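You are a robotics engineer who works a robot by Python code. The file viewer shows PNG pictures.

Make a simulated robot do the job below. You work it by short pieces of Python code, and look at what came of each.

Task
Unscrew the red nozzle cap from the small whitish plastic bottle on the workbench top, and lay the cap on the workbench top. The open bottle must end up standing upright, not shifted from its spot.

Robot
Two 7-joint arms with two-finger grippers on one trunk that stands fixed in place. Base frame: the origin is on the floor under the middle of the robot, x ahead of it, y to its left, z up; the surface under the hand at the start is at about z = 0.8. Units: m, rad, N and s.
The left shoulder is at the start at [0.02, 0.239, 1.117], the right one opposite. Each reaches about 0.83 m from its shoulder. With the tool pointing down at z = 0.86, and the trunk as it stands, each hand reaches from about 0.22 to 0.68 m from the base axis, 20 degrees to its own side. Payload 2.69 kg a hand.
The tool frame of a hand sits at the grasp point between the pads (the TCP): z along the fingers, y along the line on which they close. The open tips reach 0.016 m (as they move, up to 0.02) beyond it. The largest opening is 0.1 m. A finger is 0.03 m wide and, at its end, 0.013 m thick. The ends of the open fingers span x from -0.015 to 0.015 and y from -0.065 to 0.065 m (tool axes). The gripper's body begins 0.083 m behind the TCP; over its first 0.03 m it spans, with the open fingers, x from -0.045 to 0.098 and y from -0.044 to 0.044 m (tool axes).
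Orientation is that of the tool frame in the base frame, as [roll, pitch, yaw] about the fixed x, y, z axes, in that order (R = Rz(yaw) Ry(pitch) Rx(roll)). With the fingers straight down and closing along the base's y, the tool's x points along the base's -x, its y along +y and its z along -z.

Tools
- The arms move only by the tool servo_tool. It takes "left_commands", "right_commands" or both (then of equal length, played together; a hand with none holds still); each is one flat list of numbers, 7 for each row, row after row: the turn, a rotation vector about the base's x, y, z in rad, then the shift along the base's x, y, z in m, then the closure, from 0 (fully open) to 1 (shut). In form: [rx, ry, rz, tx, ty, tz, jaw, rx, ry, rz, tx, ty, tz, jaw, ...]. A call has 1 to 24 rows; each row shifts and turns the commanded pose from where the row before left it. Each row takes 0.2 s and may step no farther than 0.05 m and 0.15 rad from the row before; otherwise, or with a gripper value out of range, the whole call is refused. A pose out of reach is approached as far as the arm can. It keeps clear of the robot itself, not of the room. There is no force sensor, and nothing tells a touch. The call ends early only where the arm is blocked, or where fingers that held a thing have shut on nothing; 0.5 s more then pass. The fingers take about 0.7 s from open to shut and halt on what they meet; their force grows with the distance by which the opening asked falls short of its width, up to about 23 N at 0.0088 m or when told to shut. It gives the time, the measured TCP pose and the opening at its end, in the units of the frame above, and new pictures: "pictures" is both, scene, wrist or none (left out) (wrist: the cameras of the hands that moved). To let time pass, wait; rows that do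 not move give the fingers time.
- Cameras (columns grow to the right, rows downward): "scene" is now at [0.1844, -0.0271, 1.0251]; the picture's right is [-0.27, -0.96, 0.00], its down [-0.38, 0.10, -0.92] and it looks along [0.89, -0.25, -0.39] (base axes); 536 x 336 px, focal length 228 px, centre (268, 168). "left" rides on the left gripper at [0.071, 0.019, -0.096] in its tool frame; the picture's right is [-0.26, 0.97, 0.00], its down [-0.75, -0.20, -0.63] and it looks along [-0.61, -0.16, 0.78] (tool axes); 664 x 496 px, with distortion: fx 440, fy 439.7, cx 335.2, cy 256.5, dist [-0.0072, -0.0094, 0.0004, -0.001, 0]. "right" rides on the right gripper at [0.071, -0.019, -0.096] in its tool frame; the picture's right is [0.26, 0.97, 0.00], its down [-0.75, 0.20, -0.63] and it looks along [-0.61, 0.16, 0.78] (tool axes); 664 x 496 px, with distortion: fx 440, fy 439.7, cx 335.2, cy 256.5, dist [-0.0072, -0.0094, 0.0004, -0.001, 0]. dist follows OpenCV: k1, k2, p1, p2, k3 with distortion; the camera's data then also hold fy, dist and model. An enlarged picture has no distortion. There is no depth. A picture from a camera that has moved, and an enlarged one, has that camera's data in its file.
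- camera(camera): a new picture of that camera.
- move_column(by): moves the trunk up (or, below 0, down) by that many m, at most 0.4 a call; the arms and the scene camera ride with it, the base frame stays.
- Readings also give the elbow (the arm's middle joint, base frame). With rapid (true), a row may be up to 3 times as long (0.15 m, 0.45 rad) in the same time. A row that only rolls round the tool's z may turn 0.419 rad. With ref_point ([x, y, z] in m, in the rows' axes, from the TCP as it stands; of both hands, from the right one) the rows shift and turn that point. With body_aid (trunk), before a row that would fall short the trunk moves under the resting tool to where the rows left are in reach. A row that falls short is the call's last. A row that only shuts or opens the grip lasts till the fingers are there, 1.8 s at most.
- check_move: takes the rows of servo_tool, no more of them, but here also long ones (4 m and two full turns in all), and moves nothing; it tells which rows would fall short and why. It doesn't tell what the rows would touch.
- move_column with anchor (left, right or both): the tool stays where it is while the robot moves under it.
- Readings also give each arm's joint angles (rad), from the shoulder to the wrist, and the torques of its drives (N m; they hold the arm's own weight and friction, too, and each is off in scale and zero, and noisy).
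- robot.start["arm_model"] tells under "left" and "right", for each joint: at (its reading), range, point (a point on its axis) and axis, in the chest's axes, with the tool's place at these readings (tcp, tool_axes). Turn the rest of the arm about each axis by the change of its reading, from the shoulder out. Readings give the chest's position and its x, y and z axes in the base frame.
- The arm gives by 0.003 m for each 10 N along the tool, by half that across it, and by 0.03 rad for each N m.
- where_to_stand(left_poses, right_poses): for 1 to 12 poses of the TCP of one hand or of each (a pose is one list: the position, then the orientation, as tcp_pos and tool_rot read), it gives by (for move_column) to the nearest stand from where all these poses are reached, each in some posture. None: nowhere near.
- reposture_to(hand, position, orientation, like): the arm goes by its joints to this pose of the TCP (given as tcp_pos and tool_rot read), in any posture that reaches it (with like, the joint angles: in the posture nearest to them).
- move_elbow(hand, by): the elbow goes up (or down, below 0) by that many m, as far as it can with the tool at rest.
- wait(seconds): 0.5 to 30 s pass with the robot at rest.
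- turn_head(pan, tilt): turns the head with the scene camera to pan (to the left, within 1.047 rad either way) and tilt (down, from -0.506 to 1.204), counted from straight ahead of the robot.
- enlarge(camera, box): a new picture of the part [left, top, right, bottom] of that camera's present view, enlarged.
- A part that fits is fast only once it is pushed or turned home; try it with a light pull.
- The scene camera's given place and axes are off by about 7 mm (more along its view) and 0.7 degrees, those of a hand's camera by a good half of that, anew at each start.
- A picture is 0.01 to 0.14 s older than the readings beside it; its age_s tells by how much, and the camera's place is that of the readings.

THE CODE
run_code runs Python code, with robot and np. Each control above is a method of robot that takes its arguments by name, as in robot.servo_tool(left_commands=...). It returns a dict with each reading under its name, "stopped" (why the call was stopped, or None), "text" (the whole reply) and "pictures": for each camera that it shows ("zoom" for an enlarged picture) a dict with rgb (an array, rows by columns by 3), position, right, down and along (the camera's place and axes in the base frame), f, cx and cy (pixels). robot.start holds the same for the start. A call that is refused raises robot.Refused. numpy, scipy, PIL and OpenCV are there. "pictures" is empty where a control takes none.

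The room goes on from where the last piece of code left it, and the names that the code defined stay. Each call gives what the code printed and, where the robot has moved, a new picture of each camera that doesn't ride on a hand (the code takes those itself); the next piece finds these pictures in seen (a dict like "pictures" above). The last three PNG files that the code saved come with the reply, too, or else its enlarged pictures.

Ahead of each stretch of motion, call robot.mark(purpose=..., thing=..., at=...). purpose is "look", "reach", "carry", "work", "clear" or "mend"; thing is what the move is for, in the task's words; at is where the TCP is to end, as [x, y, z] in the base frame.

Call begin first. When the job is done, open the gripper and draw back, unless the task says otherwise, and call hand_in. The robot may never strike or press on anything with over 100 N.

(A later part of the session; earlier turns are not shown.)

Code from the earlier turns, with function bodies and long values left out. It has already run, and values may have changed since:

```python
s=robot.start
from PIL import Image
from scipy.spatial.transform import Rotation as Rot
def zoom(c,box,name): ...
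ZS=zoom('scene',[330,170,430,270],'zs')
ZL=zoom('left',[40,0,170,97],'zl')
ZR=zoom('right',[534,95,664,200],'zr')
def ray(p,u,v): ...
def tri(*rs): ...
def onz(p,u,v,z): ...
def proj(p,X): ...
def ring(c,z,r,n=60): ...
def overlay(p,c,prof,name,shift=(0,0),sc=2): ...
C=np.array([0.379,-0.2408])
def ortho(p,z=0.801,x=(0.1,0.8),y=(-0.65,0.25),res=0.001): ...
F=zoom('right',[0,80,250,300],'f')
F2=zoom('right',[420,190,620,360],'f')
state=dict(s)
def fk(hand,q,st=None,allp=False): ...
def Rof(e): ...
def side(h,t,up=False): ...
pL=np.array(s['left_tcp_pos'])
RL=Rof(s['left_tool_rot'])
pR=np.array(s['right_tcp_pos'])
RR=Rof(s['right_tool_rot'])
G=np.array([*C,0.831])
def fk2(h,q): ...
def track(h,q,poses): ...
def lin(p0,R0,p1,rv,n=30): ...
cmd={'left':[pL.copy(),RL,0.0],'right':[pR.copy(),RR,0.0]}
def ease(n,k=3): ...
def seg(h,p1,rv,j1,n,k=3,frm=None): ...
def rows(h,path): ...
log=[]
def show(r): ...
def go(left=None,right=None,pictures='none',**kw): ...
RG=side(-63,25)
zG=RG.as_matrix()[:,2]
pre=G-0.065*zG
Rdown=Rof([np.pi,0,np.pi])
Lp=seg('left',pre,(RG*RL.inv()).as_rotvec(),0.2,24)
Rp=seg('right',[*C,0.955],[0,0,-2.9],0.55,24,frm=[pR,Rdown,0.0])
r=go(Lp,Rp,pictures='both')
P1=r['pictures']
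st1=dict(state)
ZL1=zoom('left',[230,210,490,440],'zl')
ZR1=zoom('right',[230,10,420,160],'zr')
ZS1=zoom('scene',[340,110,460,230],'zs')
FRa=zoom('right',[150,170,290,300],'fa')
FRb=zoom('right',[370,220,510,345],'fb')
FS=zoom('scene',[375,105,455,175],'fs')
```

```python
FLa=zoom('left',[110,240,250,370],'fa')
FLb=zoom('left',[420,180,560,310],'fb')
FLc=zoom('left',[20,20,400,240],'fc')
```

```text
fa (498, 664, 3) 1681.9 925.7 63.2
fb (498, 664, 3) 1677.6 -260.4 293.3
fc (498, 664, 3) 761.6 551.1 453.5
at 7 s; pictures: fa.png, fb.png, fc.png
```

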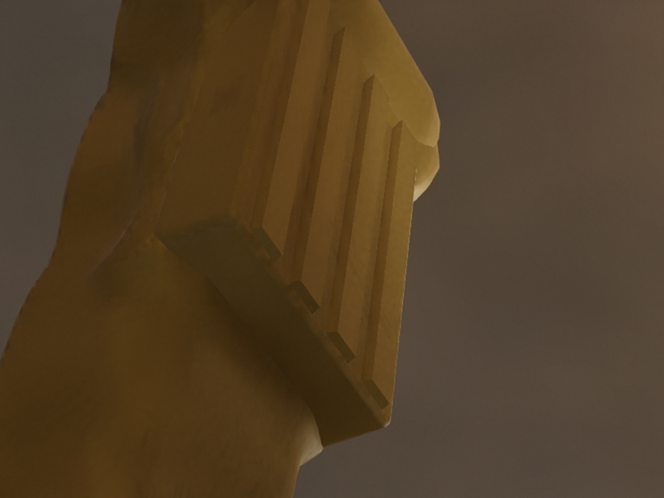

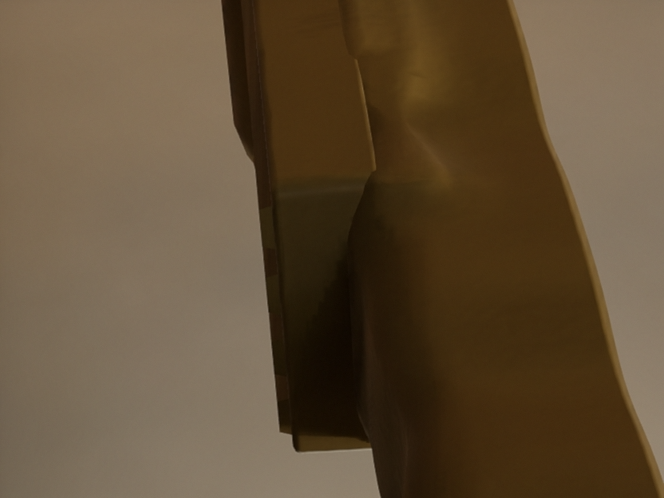

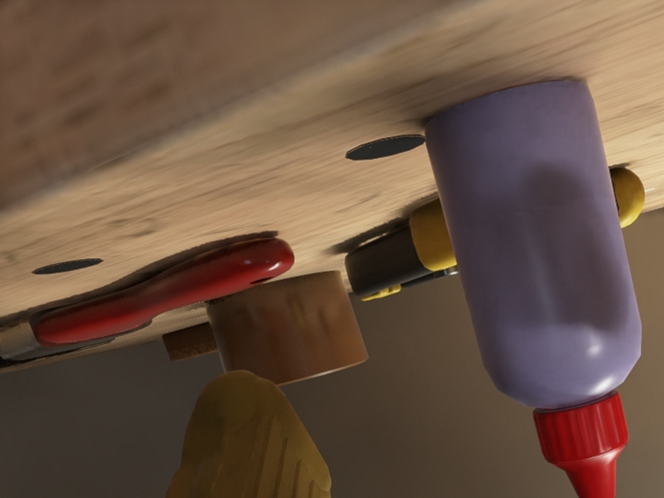

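```python
from scipy.optimize import least_squares
st0=dict(s)
STS={0:st0,1:st1}
# obs: (cam, state idx, picture, name, u, v, sigma px)
obs=[('scene',0,ZS,'tip',308,24.5,1),('left',0,ZL,'tip',97,246,2),('right',0,ZR,'tip',589,433,2),('left',1,ZL1,'tip',363,265,1),('right',1,ZR1,'tip',320,458,1.5),
('scene',0,ZS,'nb',298,70.5,1),('left',0,ZL,'nb',163,213,3),('right',0,ZR,'nb',526,381,3),('left',1,ZL1,'nb',343.5,180,1.5),('right',1,ZR1,'nb',323.5,386,2),
('scene',0,ZS,'h1',33.5,209.5,1),('left',0,P0left,'h1',225,65.5,.8),('right',0,P0right,'h1',604,197.5,.8),
('scene',0,ZS,'h2',332.5,309,1),('right',0,P0right,'h2',583,97,.8),('left',1,FLc,'h2',385,147,2),
('left',1,FLc,'h3',67,266,2),('right',1,FRb,'h3',90,170,2),
('scene',0,ZS,'s1',33.5,245.5,1),('left',0,P0left,'s1',226,37.5,.8),('right',0,ZR,'s1',455,413,3),
('scene',0,ZS,'s2',21,30.5,1),('left',0,P0left,'s2',228,235,1),('right',0,P0right,'s2',463,301,1),
('scene',0,ZS,'s3',187.5,130.5,1),('left',0,P0left,'s3',141,135,1),('right',0,P0right,'s3',493,204,1),
('scene',0,ZS,'s4',400.5,22.5,1),('right',0,P0right,'s4',261,216,1),('left',0,P0left,'s4',2.5,245,1.5)]
# finger obs: (cam, state, picture, hand, key, sx, sy, u, v, sig)
fobs=[('right',1,FRa,'right','a',1,-1,331,184,3),('right',1,FRa,'right','a',-1,-1,298,452,3),('right',1,FRb,'right','a',1,1,359,194,3),('right',1,FRb,'right','a',-1,1,224,427,3),
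('scene',1,FS,'right','a',1,1,253.5,73,1.5),('scene',1,FS,'right','a',-1,1,347,87,1.5),('scene',1,FS,'right','a',-1,-1,213,112,1.5),
('right',0,F,'right','b',1,-1,326,274,2),('right',0,F,'right','b',-1,-1,328,442,2),('right',0,F2,'right','b',1,1,322,281,2.5),('right',0,F2,'right','b',-1,1,203,443,2.5),
('left',1,FLa,'left','c',1,-1,234,220,3),('left',1,FLa,'left','c',-1,-1,388,426,3),('left',1,FLb,'left','c',1,1,277,192,3),('left',1,FLb,'left','c',-1,1,295,450,3)]
def corr(p,d):
    q=dict(p);A=np.stack([p['right'],p['down'],p['along']],1)
    B=A@Rot.from_rotvec(d[3:]).as_matrix()
    q['position']=p['position']+A@d[:3];q['right'],q['down'],q['along']=B.T;return q
def BA(verbose=True):
    names=sorted({o[3] for o in obs});fk_=sorted({o[4] for o in fobs})
    idx={};x0=[]
    def add(k,v): idx[k]=slice(len(x0),len(x0)+len(v));x0.extend(v)
    for c in ('scene','left','right'): add(c,[0]*6)
    for n in names: add(n,list(tri(*[ray(o[2],o[4],o[5]) for o in obs if o[3]==n])[0]))
    add('w',[0.01])
    for k in fk_:
        o=[o for o in fobs if o[4]==k][0];add('f'+k,[STS[o[1]][o[3]+'_opening']/2,-0.015])
    for h in ('left','right'):
        for i in STS: add((h,i),[0]*6)
    def cam(x,c,i,p):
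        q=corr(p,x[idx[c]])
        if c!='scene':
            e=x[idx[(c,i)]];R=Rot.from_rotvec(e[3:]);t=np.array(STS[i][c+'_tcp_pos'])
            q['position']=t+e[:3]+R.apply(q['position']-t)
            for k in ('right','down','along'):q[k]=R.apply(q[k])
        return q
    def f(x):
        r=[]
        for c,i,p,n,u,v,sg in obs: r+=list((proj(cam(x,c,i,p),x[idx[n]])[0]-[u,v])/sg)
        for c,i,p,h,k,sx,sy,u,v,sg in fobs:
            y,z=x[idx['f'+k]];e=x[idx[(h,i)]]
            X=np.array(STS[i][h+'_tcp_pos'])+e[:3]+(Rot.from_rotvec(e[3:])*Rof(STS[i][h+'_tool_rot'])).apply([sx*x[idx['w']][0],sy*y,z])
            r+=list((proj(cam(x,c,i,p),X)[0]-[u,v])/sg)
        r+=list(x[idx['scene']]/[.004,.004,.007,.008,.008,.008])
        for h in ('left','right'):
            r+=list(x[idx[h]]/[.0025,.0025,.004,.005,.005,.005])
            for i in STS: r+=list(x[idx[(h,i)]]/[.0005,.0005,.0005,.002,.002,.002])
        r+=list((x[idx['tip']]-x[idx['nb']])[:2]/0.0003)
        zs=np.array([x[idx[n]][2] for n in names if n[0] in 'hs']);r+=list((zs-zs.mean())/0.0007)
        return np.array(r)
    sol=least_squares(f,np.array(x0,float),x_scale=0.001)
    sd=np.sqrt(np.diag(np.linalg.inv(sol.jac.T@sol.jac)))
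    if verbose:
        print('cost',sol.cost)
        for k in idx: print(k,sol.x[idx[k]],'+-',sd[idx[k]])
        print(np.round(sol.fun[:2*(len(obs)+len(fobs))],1))
    return {k:sol.x[idx[k]] for k in idx}
B=BA()
```

```text
cost 13.241555394557556
scene [0.0018 0.0002 0.0012 0.0057 0.0052 0.0017] +- [0.0011 0.0014 0.0017 0.0028 0.0029 0.0026]
left [ 0.0037 -0.0014 -0.0007  0.0007  0.0002  0.0032] +- [0.0003 0.0011 0.0013 0.003  0.0028 0.0018]
right [ 0.0015  0.0045  0.0025  0.0003  0.0046 -0.01  ] +- [0.0003 0.0009 0.0014 0.0024 0.0024 0.0016]
h1 [ 0.441  -0.1708  0.7994] +- [0.0007 0.0008 0.0011]
h2 [ 0.3556 -0.2558  0.7995] +- [0.0005 0.0007 0.0009]
h3 [ 0.2705 -0.3411  0.7995] +- [0.0009 0.0009 0.001 ]
nb [ 0.3791 -0.2368  0.894 ] +- [0.0004 0.0004 0.001 ]
s1 [ 0.4195 -0.1605  0.7992] +- [0.0007 0.0007 0.0011]
s2 [ 0.6182 -0.2464  0.7993] +- [0.0015 0.001  0.0012]
s3 [ 0.4797 -0.2795  0.7992] +- [0.0009 0.0008 0.0011]
s4 [ 0.56   -0.5121  0.7991] +- [0.0014 0.0014 0.0012]
tip [ 0.3791 -0.2368  0.9121] +- [0.0004 0.0004 0.0011]
w [0.0103] +- [0.0001]
fa [ 0.0257 -0.0204] +- [0.0002 0.0013]
fb [ 0.0426 -0.0228] +- [0.0004 0.0013]
fc [ 0.0378 -0.02  ] +- [0.0004 0.0014]
('left', 0) [-0.0001  0.0001 -0.      0.0002 -0.0001 -0.0009] +- [0.0005 0.0005 0.0005 0.0018 0.0019 0.0018]
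('left', 1) [ 0.0001  0.0001 -0.      0.0002 -0.0003  0.0001] +- [0.0004 0.0005 0.0005 0.002  0.0018 0.0019]
('right', 0) [-0.0001 -0.     -0.0001 -0.0001  0.0007  0.0008] +- [0.0005 0.0005 0.0005 0.0018 0.0018 0.0018]
('right', 1) [ 0.0001 -0.0002  0.0002 -0.0007  0.0003  0.0005] +- [0.0004 0.0004 0.0005 0.0019 0.0019 0.0019]
[ 0.1  0.2  0.2 -0.  -0.2  0.3  0.1  0.  -0.1  0.1 -0.8 -0.3  0.1 -0.3
 -0.1 -0.7 -0.1  0.1  0.4  0.4  0.2  0.2  0.2  0.1  0.   0.2  0.1 -0.1
  0.1 -0.6  0.4 -0.3 -0.1 -0.1  0.1 -0.1  0.2  0.   0.1 -0.2  0.1  0.3
 -0.   0.2 -0.3  0.8  0.5 -0.2 -0.4 -0.1 -0.8 -0.3 -0.1 -0.   0.2 -0.2
  0.2  0.   0.1  0.2  0.7  0.5 -0.2 -0.   0.2 -0.3  0.3 -0.1  1.  -0.1
 -0.1  0.4 -0.2 -0.2 -0.6 -0.3 -0.   0.7  0.1 -1.  -0.8  0.4  0.6  0.6
 -0.6 -0.1 -0.7 -0.1  0.6 -0.2]
at 7 s; pictures: none, as the robot has not moved
```

```python
C=B['nb'][:2].copy()
prof=[(0.9121,0.0008),(0.894,0.002),(0.8770,0.0103),(0.8655,0.0103),(0.852,0.0185),(0.802,0.018)]
overlay(corr(ZL1,B['left']),C,prof,'zl.png')
overlay(corr(ZR1,B['right']),C,prof,'zr.png')
overlay(corr(FLc,B['left']),C,prof,'zs.png')
for u,v in [(196,0),(260,160),(372,420)]:
    e=onz(corr(P1['right'],B['right']),u,v,0.7993);print(e,(C-e[:2])@[0.707,-0.707])
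# finger tip extremes
for u,v in [(350,297)]:
    o,d=ray(corr(ZL1,B['left']),u,v);Rr=Rof(st1['right_tool_rot']);o=Rr.inv().apply(o-st1['right_tcp_pos']);d=Rr.inv().apply(d)
    for y in (0.022,0.028,0.034): print(o+d*(y-o[1])/d[1])
for u,v in [(535/2,400/2),(520/2,425/2),(520/2,490/2)]:
    o,d=ray(corr(FS,B['scene']),u,v);o=Rr.inv().apply(o-st1['right_tcp_pos']);d=Rr.inv().apply(d)
    for y in (0.022,0.026): print(o+d*(y-o[1])/d[1])
```

```text
[ 0.3698 -0.1662  0.7993] 0.056458435680062424
[ 0.3041 -0.2295  0.7993] 0.05819680219402325
[ 0.083  -0.4538  0.7993] 0.05588899512224338
[0.0001 0.022  0.0248]
[0.0007 0.028  0.0219]
[0.0012 0.034  0.0191]
[-0.0017  0.022   0.0076]
[0.0002 0.026  0.0087]
[-0.0008  0.022   0.011 ]
[0.0012 0.026  0.0122]
[-0.0027  0.022   0.0188]
[-0.0007  0.026   0.0201]
at 7 s; pictures: zl.png, zr.png, zs.png
```

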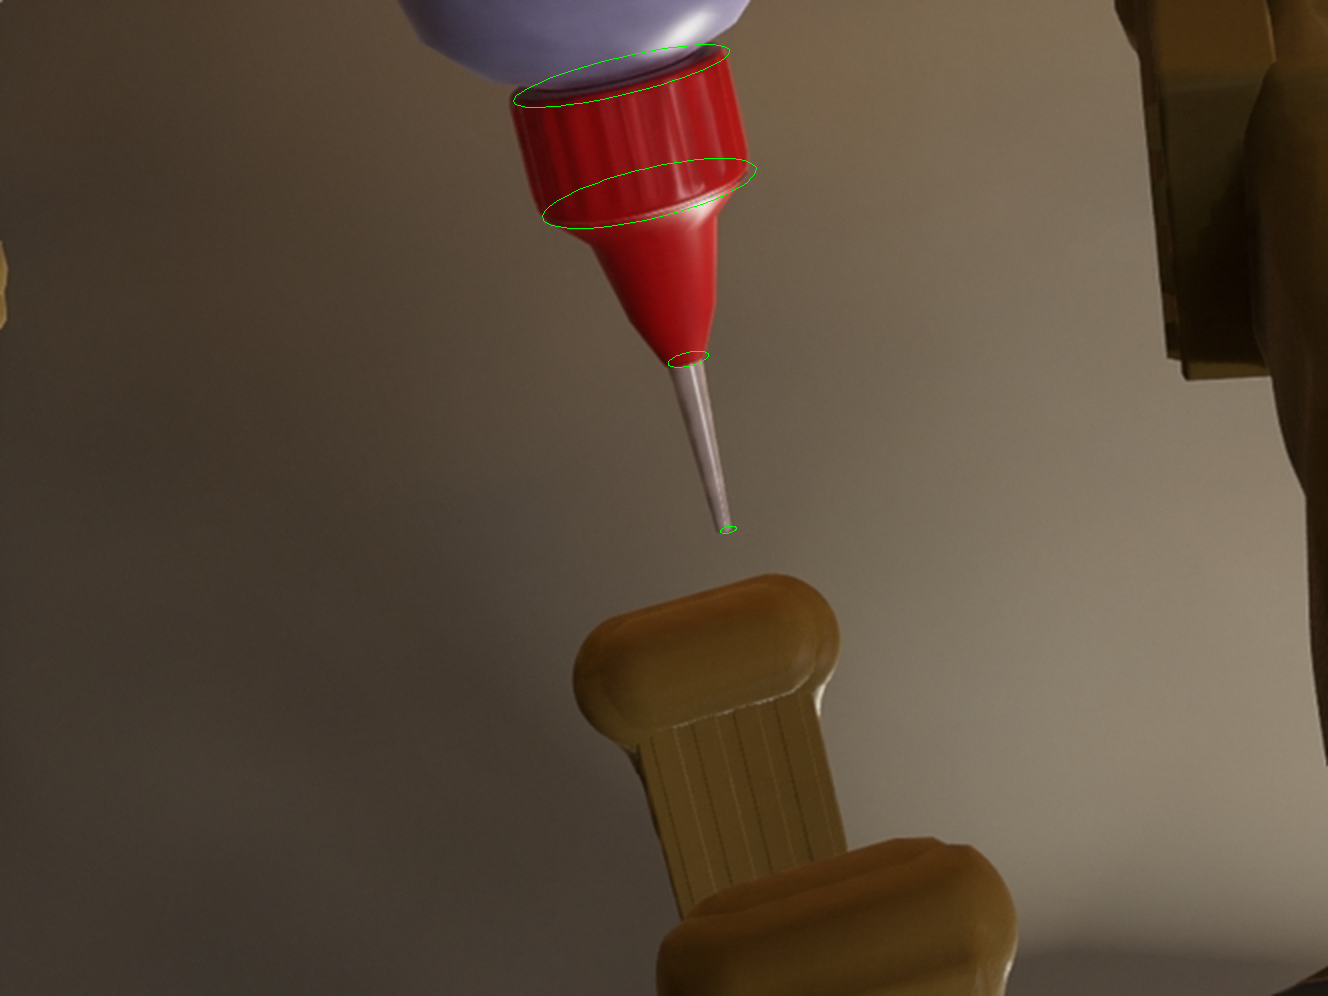

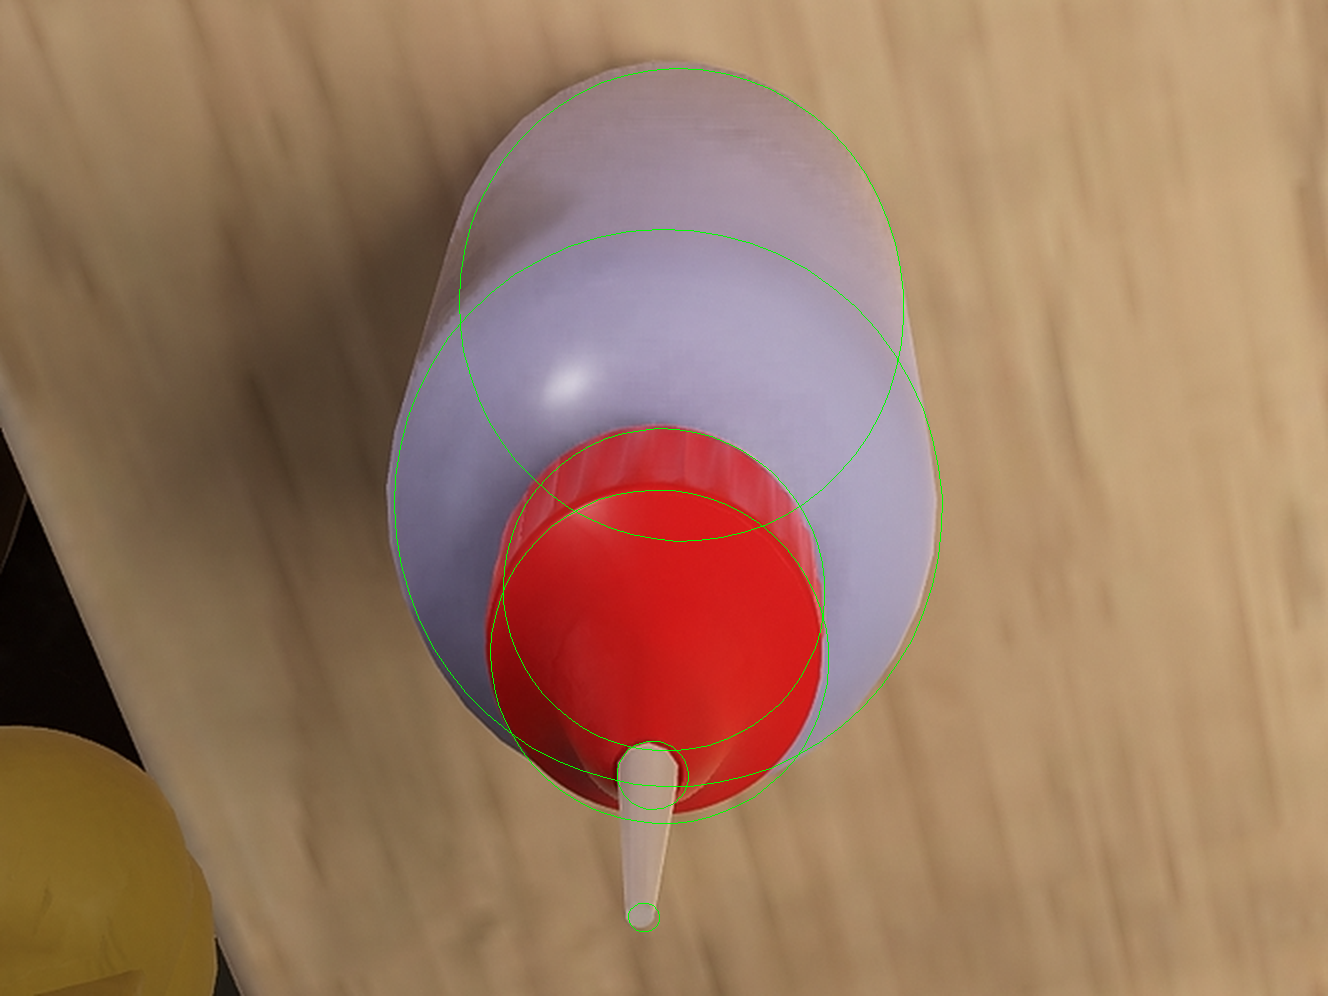

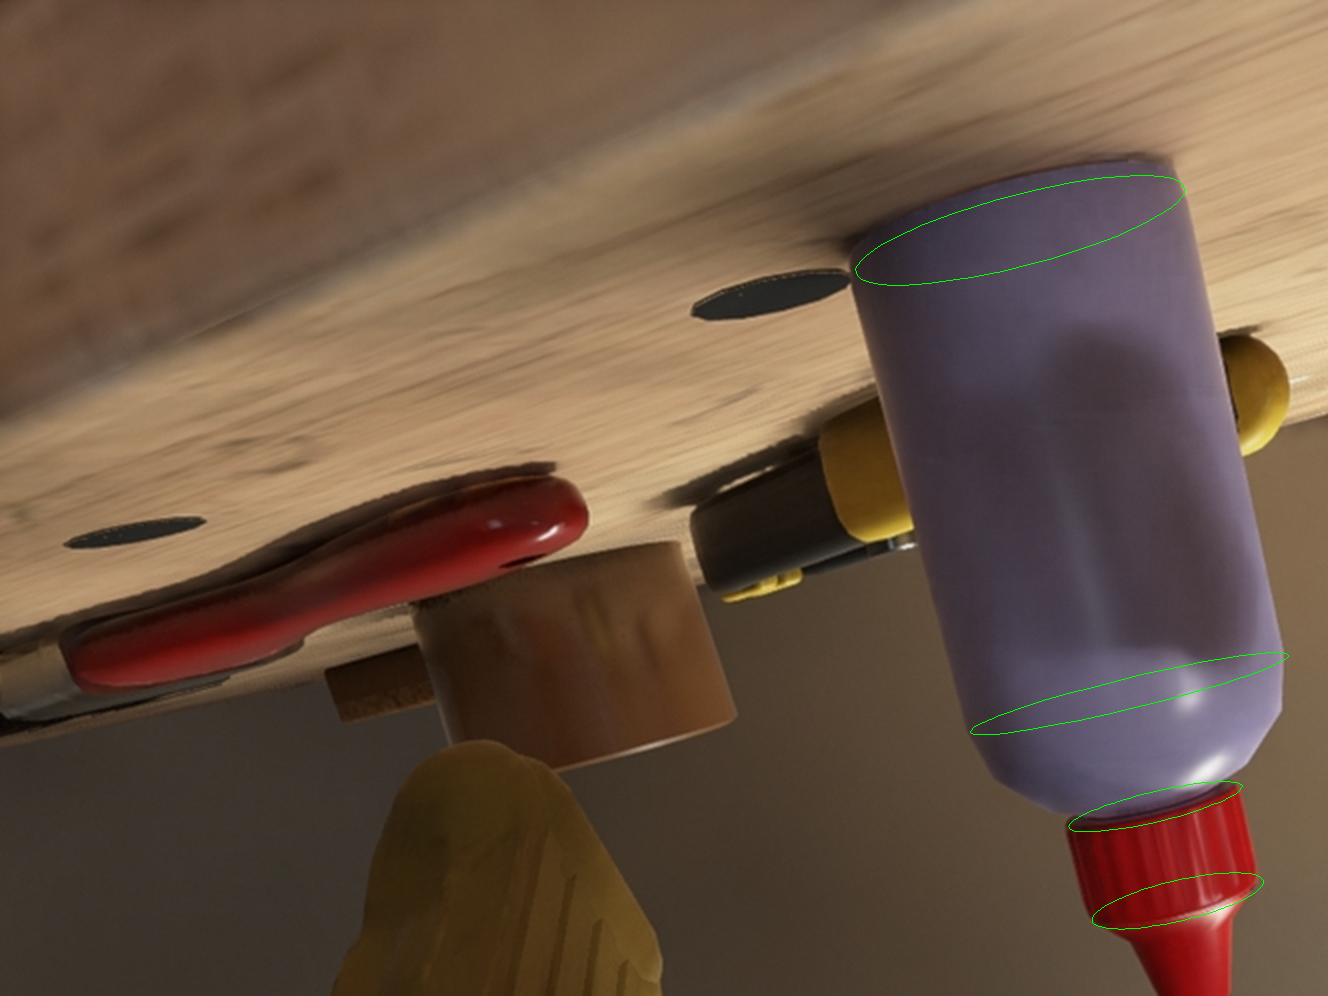

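```python
RG=side(-62,19);hd=np.array([np.cos(np.radians(-62)),np.sin(np.radians(-62)),0])
G=np.array([*C,0.829])+0.004*hd
T=np.array([*C,0.8845])
robot.mark(purpose='reach',thing='small whitish plastic bottle and its red nozzle cap',at=G.tolist())
Lp=seg('left',G+[0.0008,0,0],(RG*cmd['left'][1].inv()).as_rotvec(),0.42,8,k=2)
Rp=seg('right',T+[0.0005,0,0],[0,0,0],0.62,8,k=2)
r=go(Lp,Rp,pictures='both')
P2=r['pictures'];st2=dict(state)
for c in ('left','right'):
    overlay(corr(P2[c],B[c]),C,prof,c+'.png')
    print(c,'axis in tool',Rof(st2[c+'_tool_rot']).inv().apply(np.array([*C,0.829 if c=='left' else 0.872])-st2[c+'_tcp_pos']))
```

```text
stopped None clock 8.8
left [0.3813, -0.2404, 0.8302] [-3.134, 1.239, 2.068] 0.0589 err [-0.0005 -0.0001  0.0012] [-0.001   0.0023  0.0013]
   q [1.218, 0.002, 1.22, 1.705, -0.239, 0.714, -1.527] tau [14.79, -3.19, 6.57, 2.83, -0.69, 0.05, 0.02]
right [0.3787, -0.2348, 0.8843] [3.137, 0.003, 0.247] 0.0381 err [-0.0009  0.002  -0.0002] [-0.0052  0.0018  0.0054]
   q [2.525, -0.211, -0.115, 2.18, 0.614, -0.408, 2.351] tau [8.7, 0.91, -3.06, -2.61, -0.16, -0.2, -0.03]
[0.0185, 0.0, 1.1151] [[0.9999, 0.0001, -0.0173], [-0.0001, 1.0, 0.0001], [0.0173, -0.0001, 0.9999]]
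left axis in tool [ 0.0025 -0.0002 -0.0036]
right axis in tool [-0.      0.0019  0.0123]
at 9 s; pictures: scene, left.png, right.png
```

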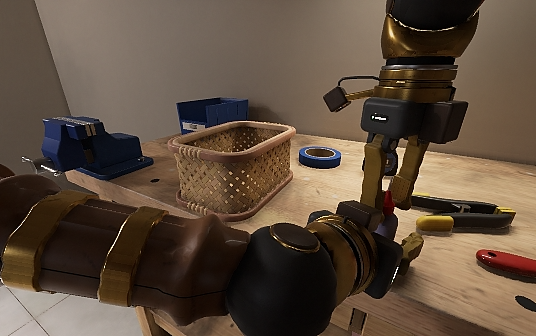

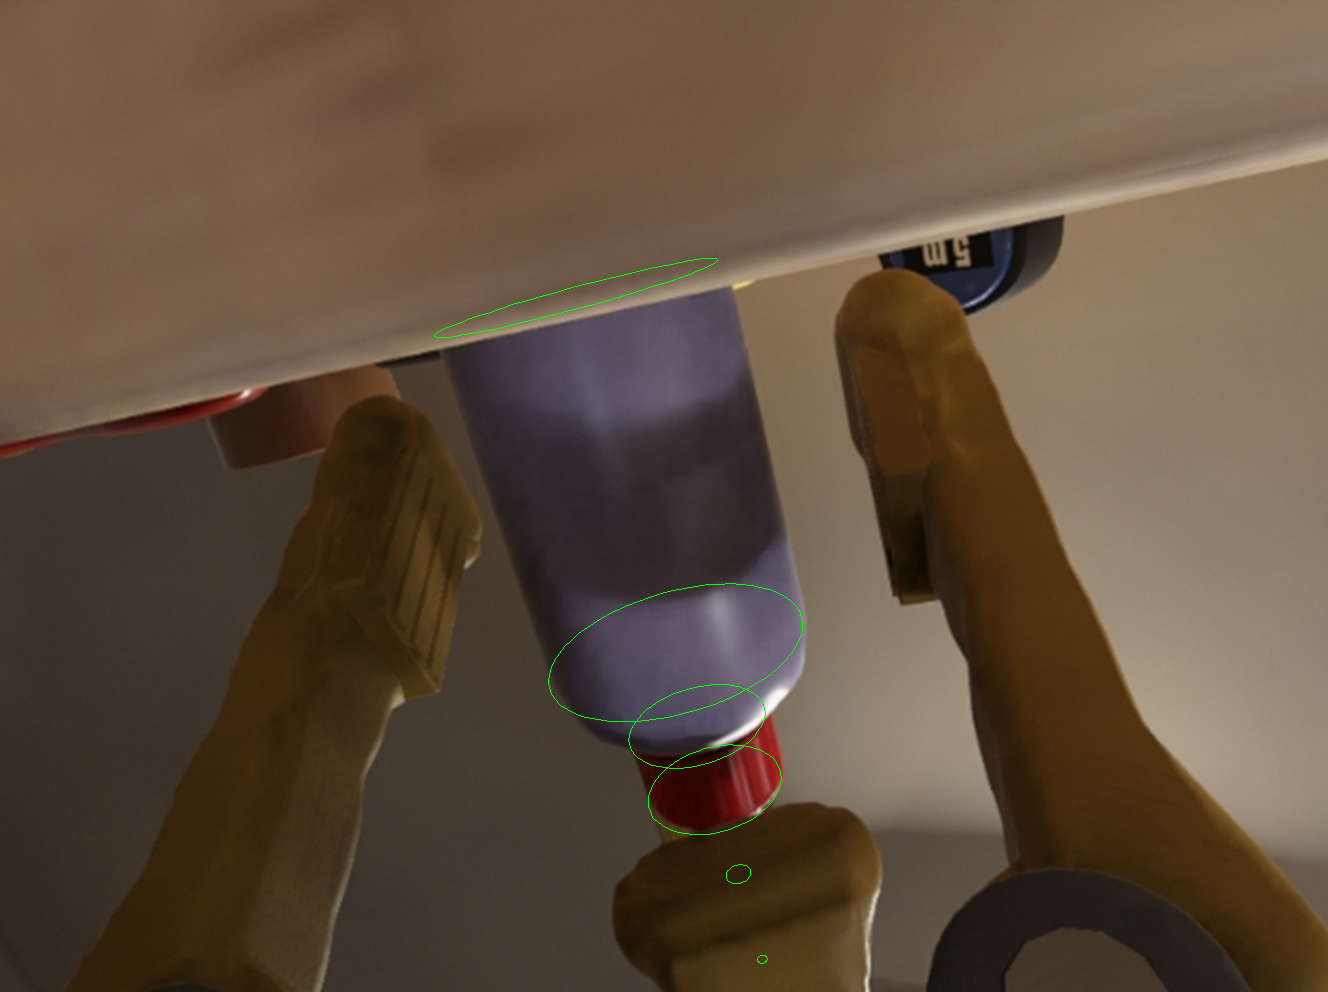

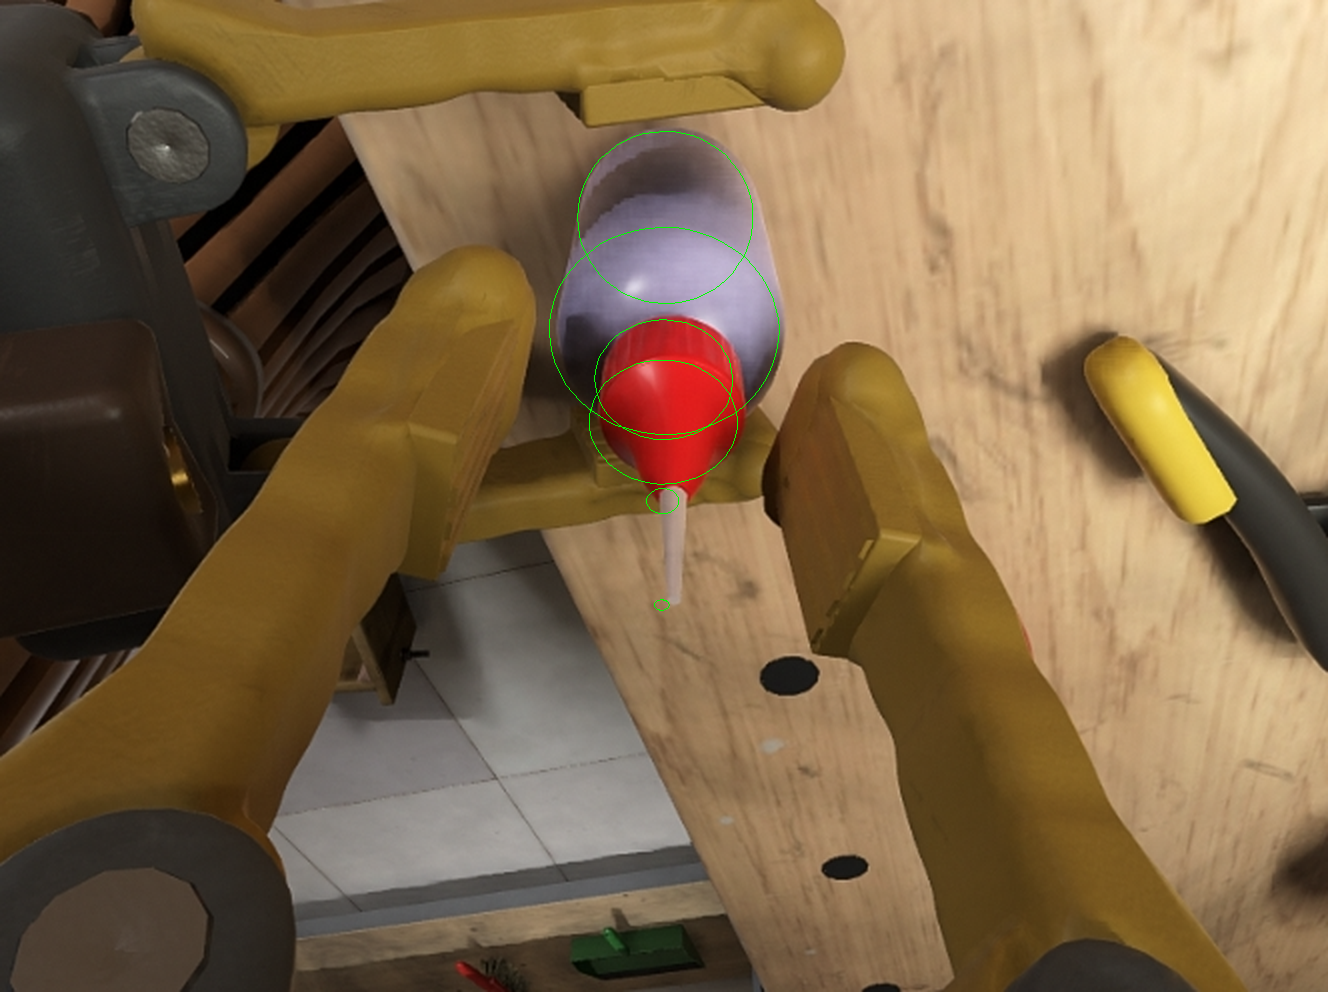

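```python
for c in ('left','right'):
    r=robot.camera(camera=c);p=r['pictures'][c];print(r['text'],p['position'],P2[c]['position'],p['along'],P2[c]['along'])
    overlay(corr(p,B[c]),C,prof,c+'.png')
ZR2=zoom('right',[200,120,470,330],'zr')
overlay(corr(ZR2,B['right']),C,prof,'zr.png')
print(proj(corr(ZR2,B['right']),[[*C,0.9121],[*C,0.894]]))
```

```text
taken [ 0.3443 -0.1301  0.7947] [ 0.3443 -0.1301  0.7947] [ 0.2966 -0.8982  0.3245] [ 0.2966 -0.8982  0.3245]
taken [ 0.4425 -0.2     0.9788] [ 0.4425 -0.2     0.9788] [-0.552  -0.3103 -0.7739] [-0.552  -0.3103 -0.7739]
zr (498, 664, 3) 1040.1 332.0 323.8
[[321.7605 432.647 ]
 [322.9286 309.9096]]
at 9 s; pictures: left.png, right.png, zr.png
```

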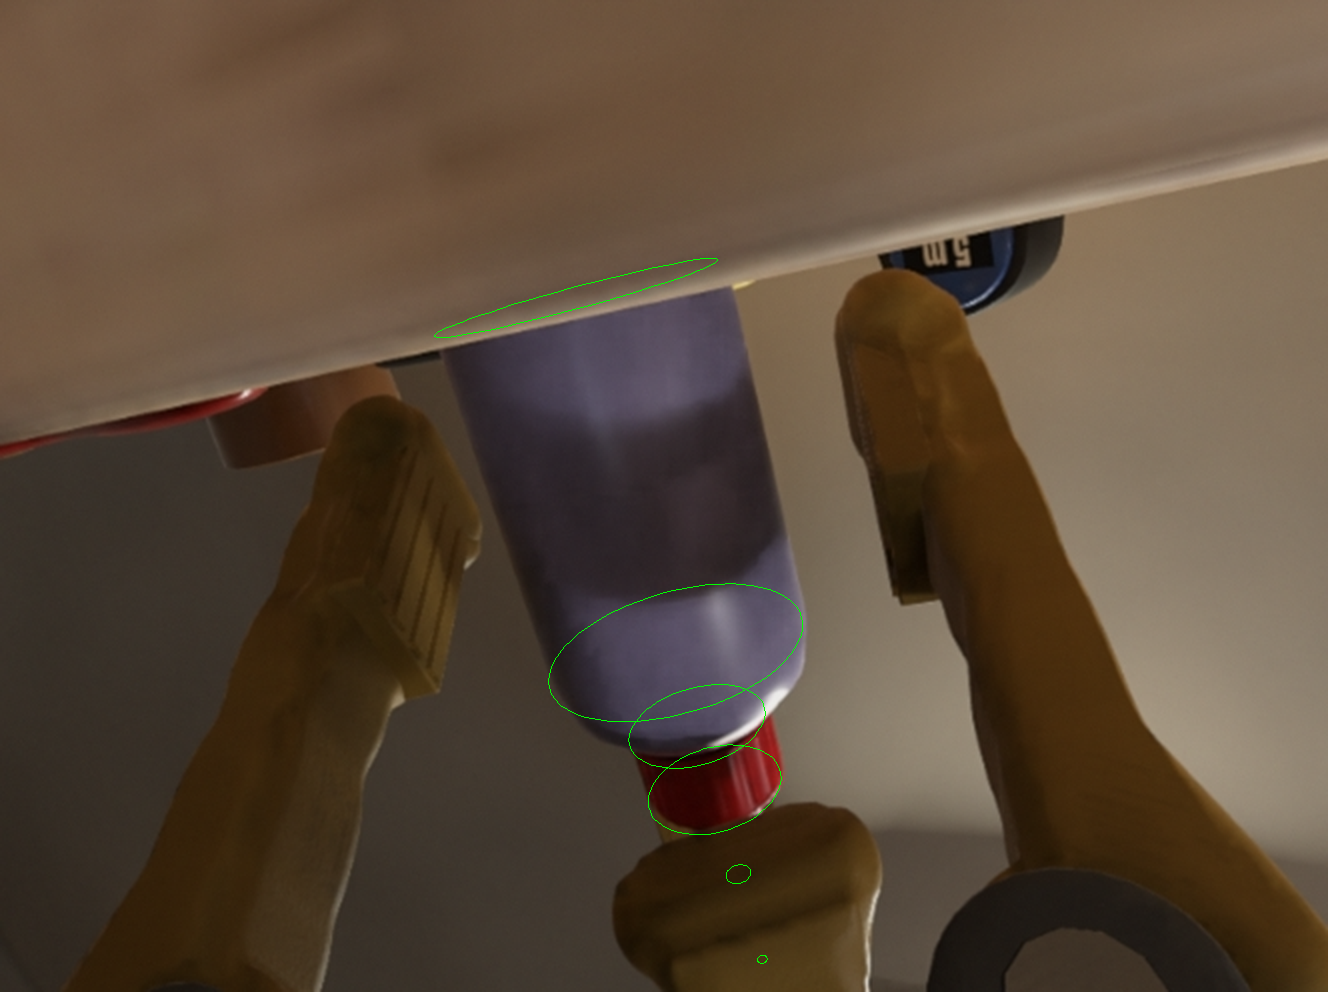

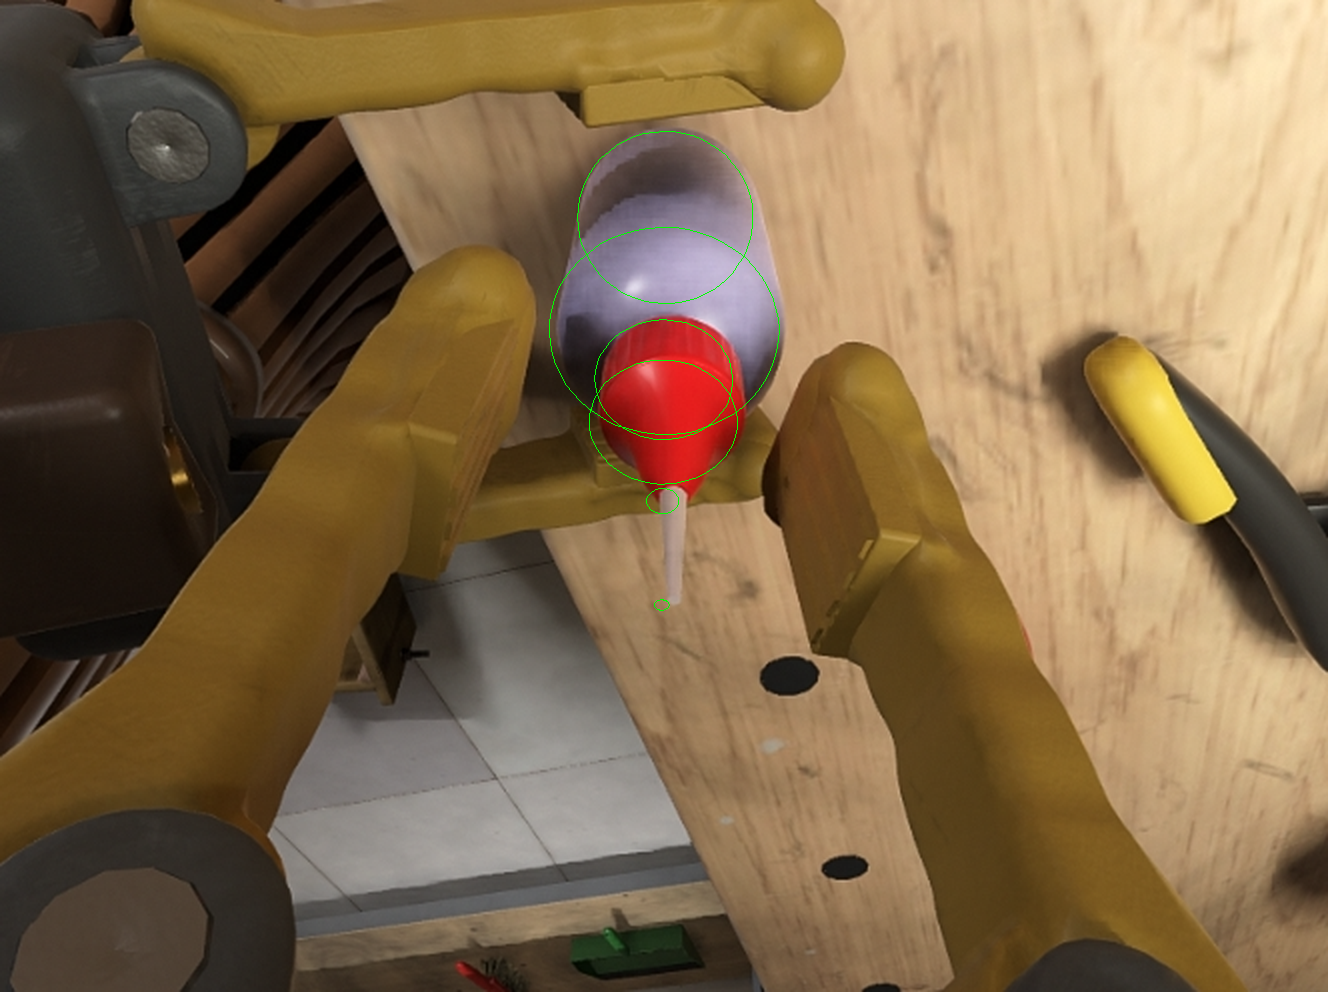

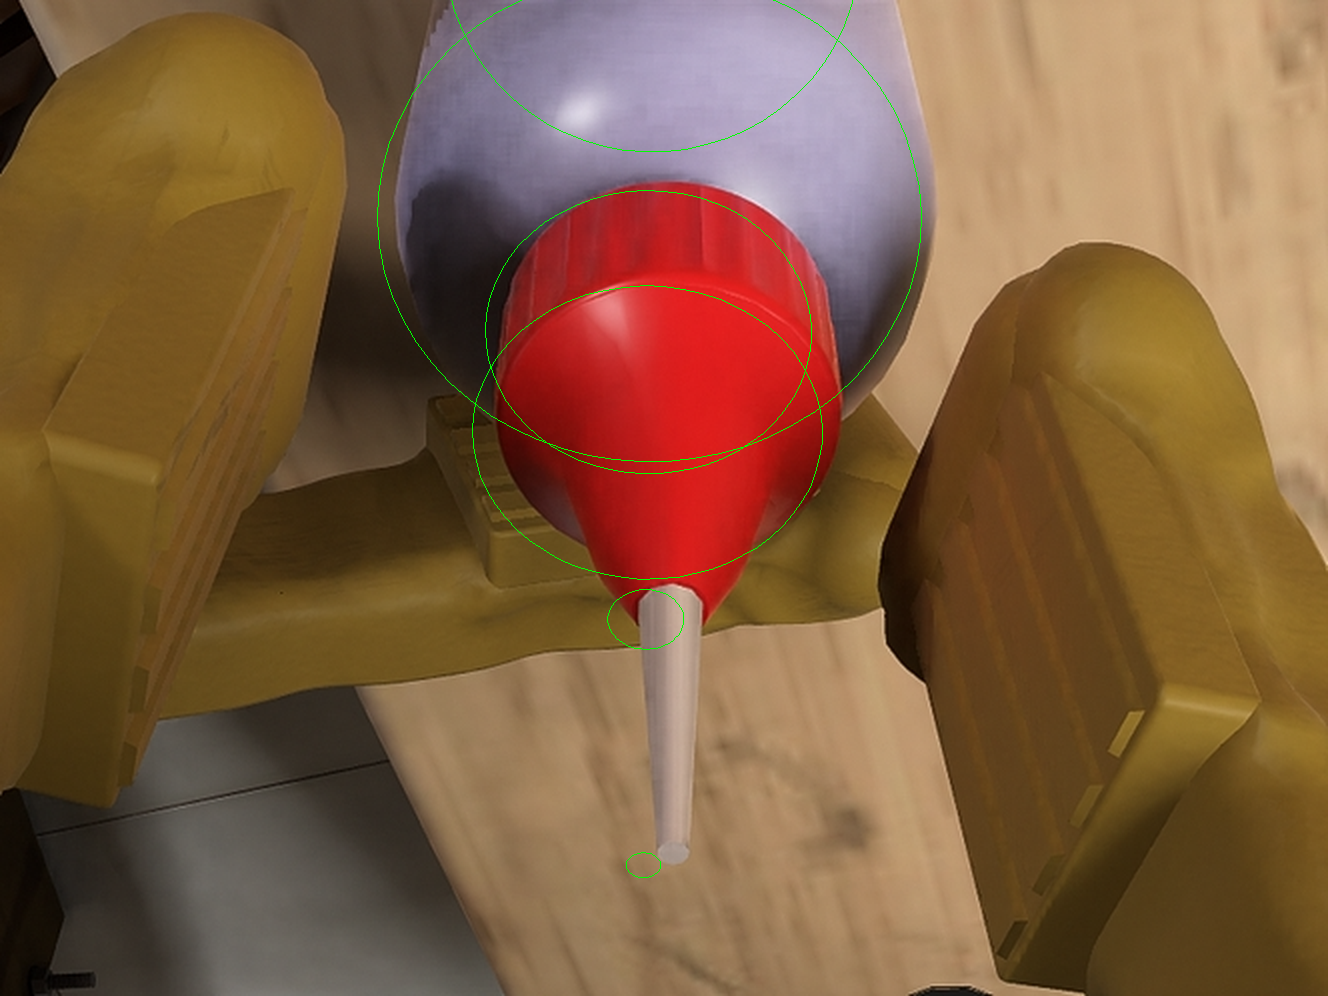

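```python
def intool(p,h,u,v,z,st=None):
    st=st or state
    o,d=ray(corr(p,B[h]),u,v);R=Rof(st[h+'_tool_rot']);o=R.inv().apply(o-st[h+'_tcp_pos']);d=R.inv().apply(d)
    return o+d*(z-o[2])/d[2]
a=intool(ZR2,'right',336.5,426.5,-0.0278);b=intool(ZR2,'right',335.5,304.5,-0.0097)
print(a,b)
pads=np.array([intool(ZR2,'right',u/2,v/2,-0.0204) for u,v in [(159,470),(112,805),(1160,697),(1001,978)]]);print(pads,pads.mean(0))
off=Rof(state['right_tool_rot']).apply([*((a+b)/2-pads.mean(0))[:2],0]);off[2]=0;print(off)
robot.mark(purpose='reach',thing='small whitish plastic bottle',at=G.tolist())
pl,Rl,_=cmd['left'];pr,Rr,jr=cmd['right']
Lp=[(pl,Rl,j) for j in (0.52,0.60,0.66,0.73,0.73,0.73)]
Rp=[(pr+off*t*0.9,Rr,j) for t,j in zip((0.5,1,1,1,1,1),(0.62,0.66,0.70,0.70,0.70,0.70))]
r=go(Lp,Rp,pictures='wrist')
P3=r['pictures'];st3=dict(state)
overlay(corr(P3['left'],B['left']),C,prof,'left.png')
overlay(corr(P3['right'],B['right']),C,prof,'right.png')
ZR3=zoom('right',[200,120,470,330],'zr')
overlay(corr(ZR3,B['right']),state['right_tcp_pos'][:2],prof,'zr.png')
```

```text
[ 0.001   0.0032 -0.0278] [ 0.001   0.0031 -0.0097]
[[ 0.0104 -0.0227 -0.0204]
 [-0.0104 -0.0225 -0.0204]
 [ 0.0102  0.0247 -0.0204]
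 [-0.0103  0.0246 -0.0204]] [-0.      0.001  -0.0204]
[ 0.0015 -0.0019  0.    ]
stopped None clock 10.6
left [0.3815, -0.2399, 0.8306] [-3.123, 1.24, 2.08] 0.0306 err [-0.0003  0.0004  0.0016] [-0.0036  0.0049  0.0029]
   q [1.22, 0.003, 1.218, 1.707, -0.234, 0.712, -1.525] tau [14.67, -2.46, 6.99, 2.65, -0.69, 0.05, -0.01]
right [0.3794, -0.2383, 0.8821] [-3.14, 0.004, 0.239] 0.0299 err [-0.0016  0.0001 -0.0024] [ 0.0006  0.0043 -0.0026]
   q [2.52, -0.199, -0.12, 2.175, 0.616, -0.41, 2.347] tau [8.46, 1.07, -2.88, -2.68, -0.14, -0.14, -0.08]
[0.0185, 0.0, 1.1151] [[0.9999, 0.0001, -0.0173], [-0.0001, 1.0, 0.0], [0.0173, 0.0, 0.9999]]
zr (498, 664, 3) 1040.1 332.0 323.8
at 11 s; pictures: scene, left.png, right.png, zr.png
```

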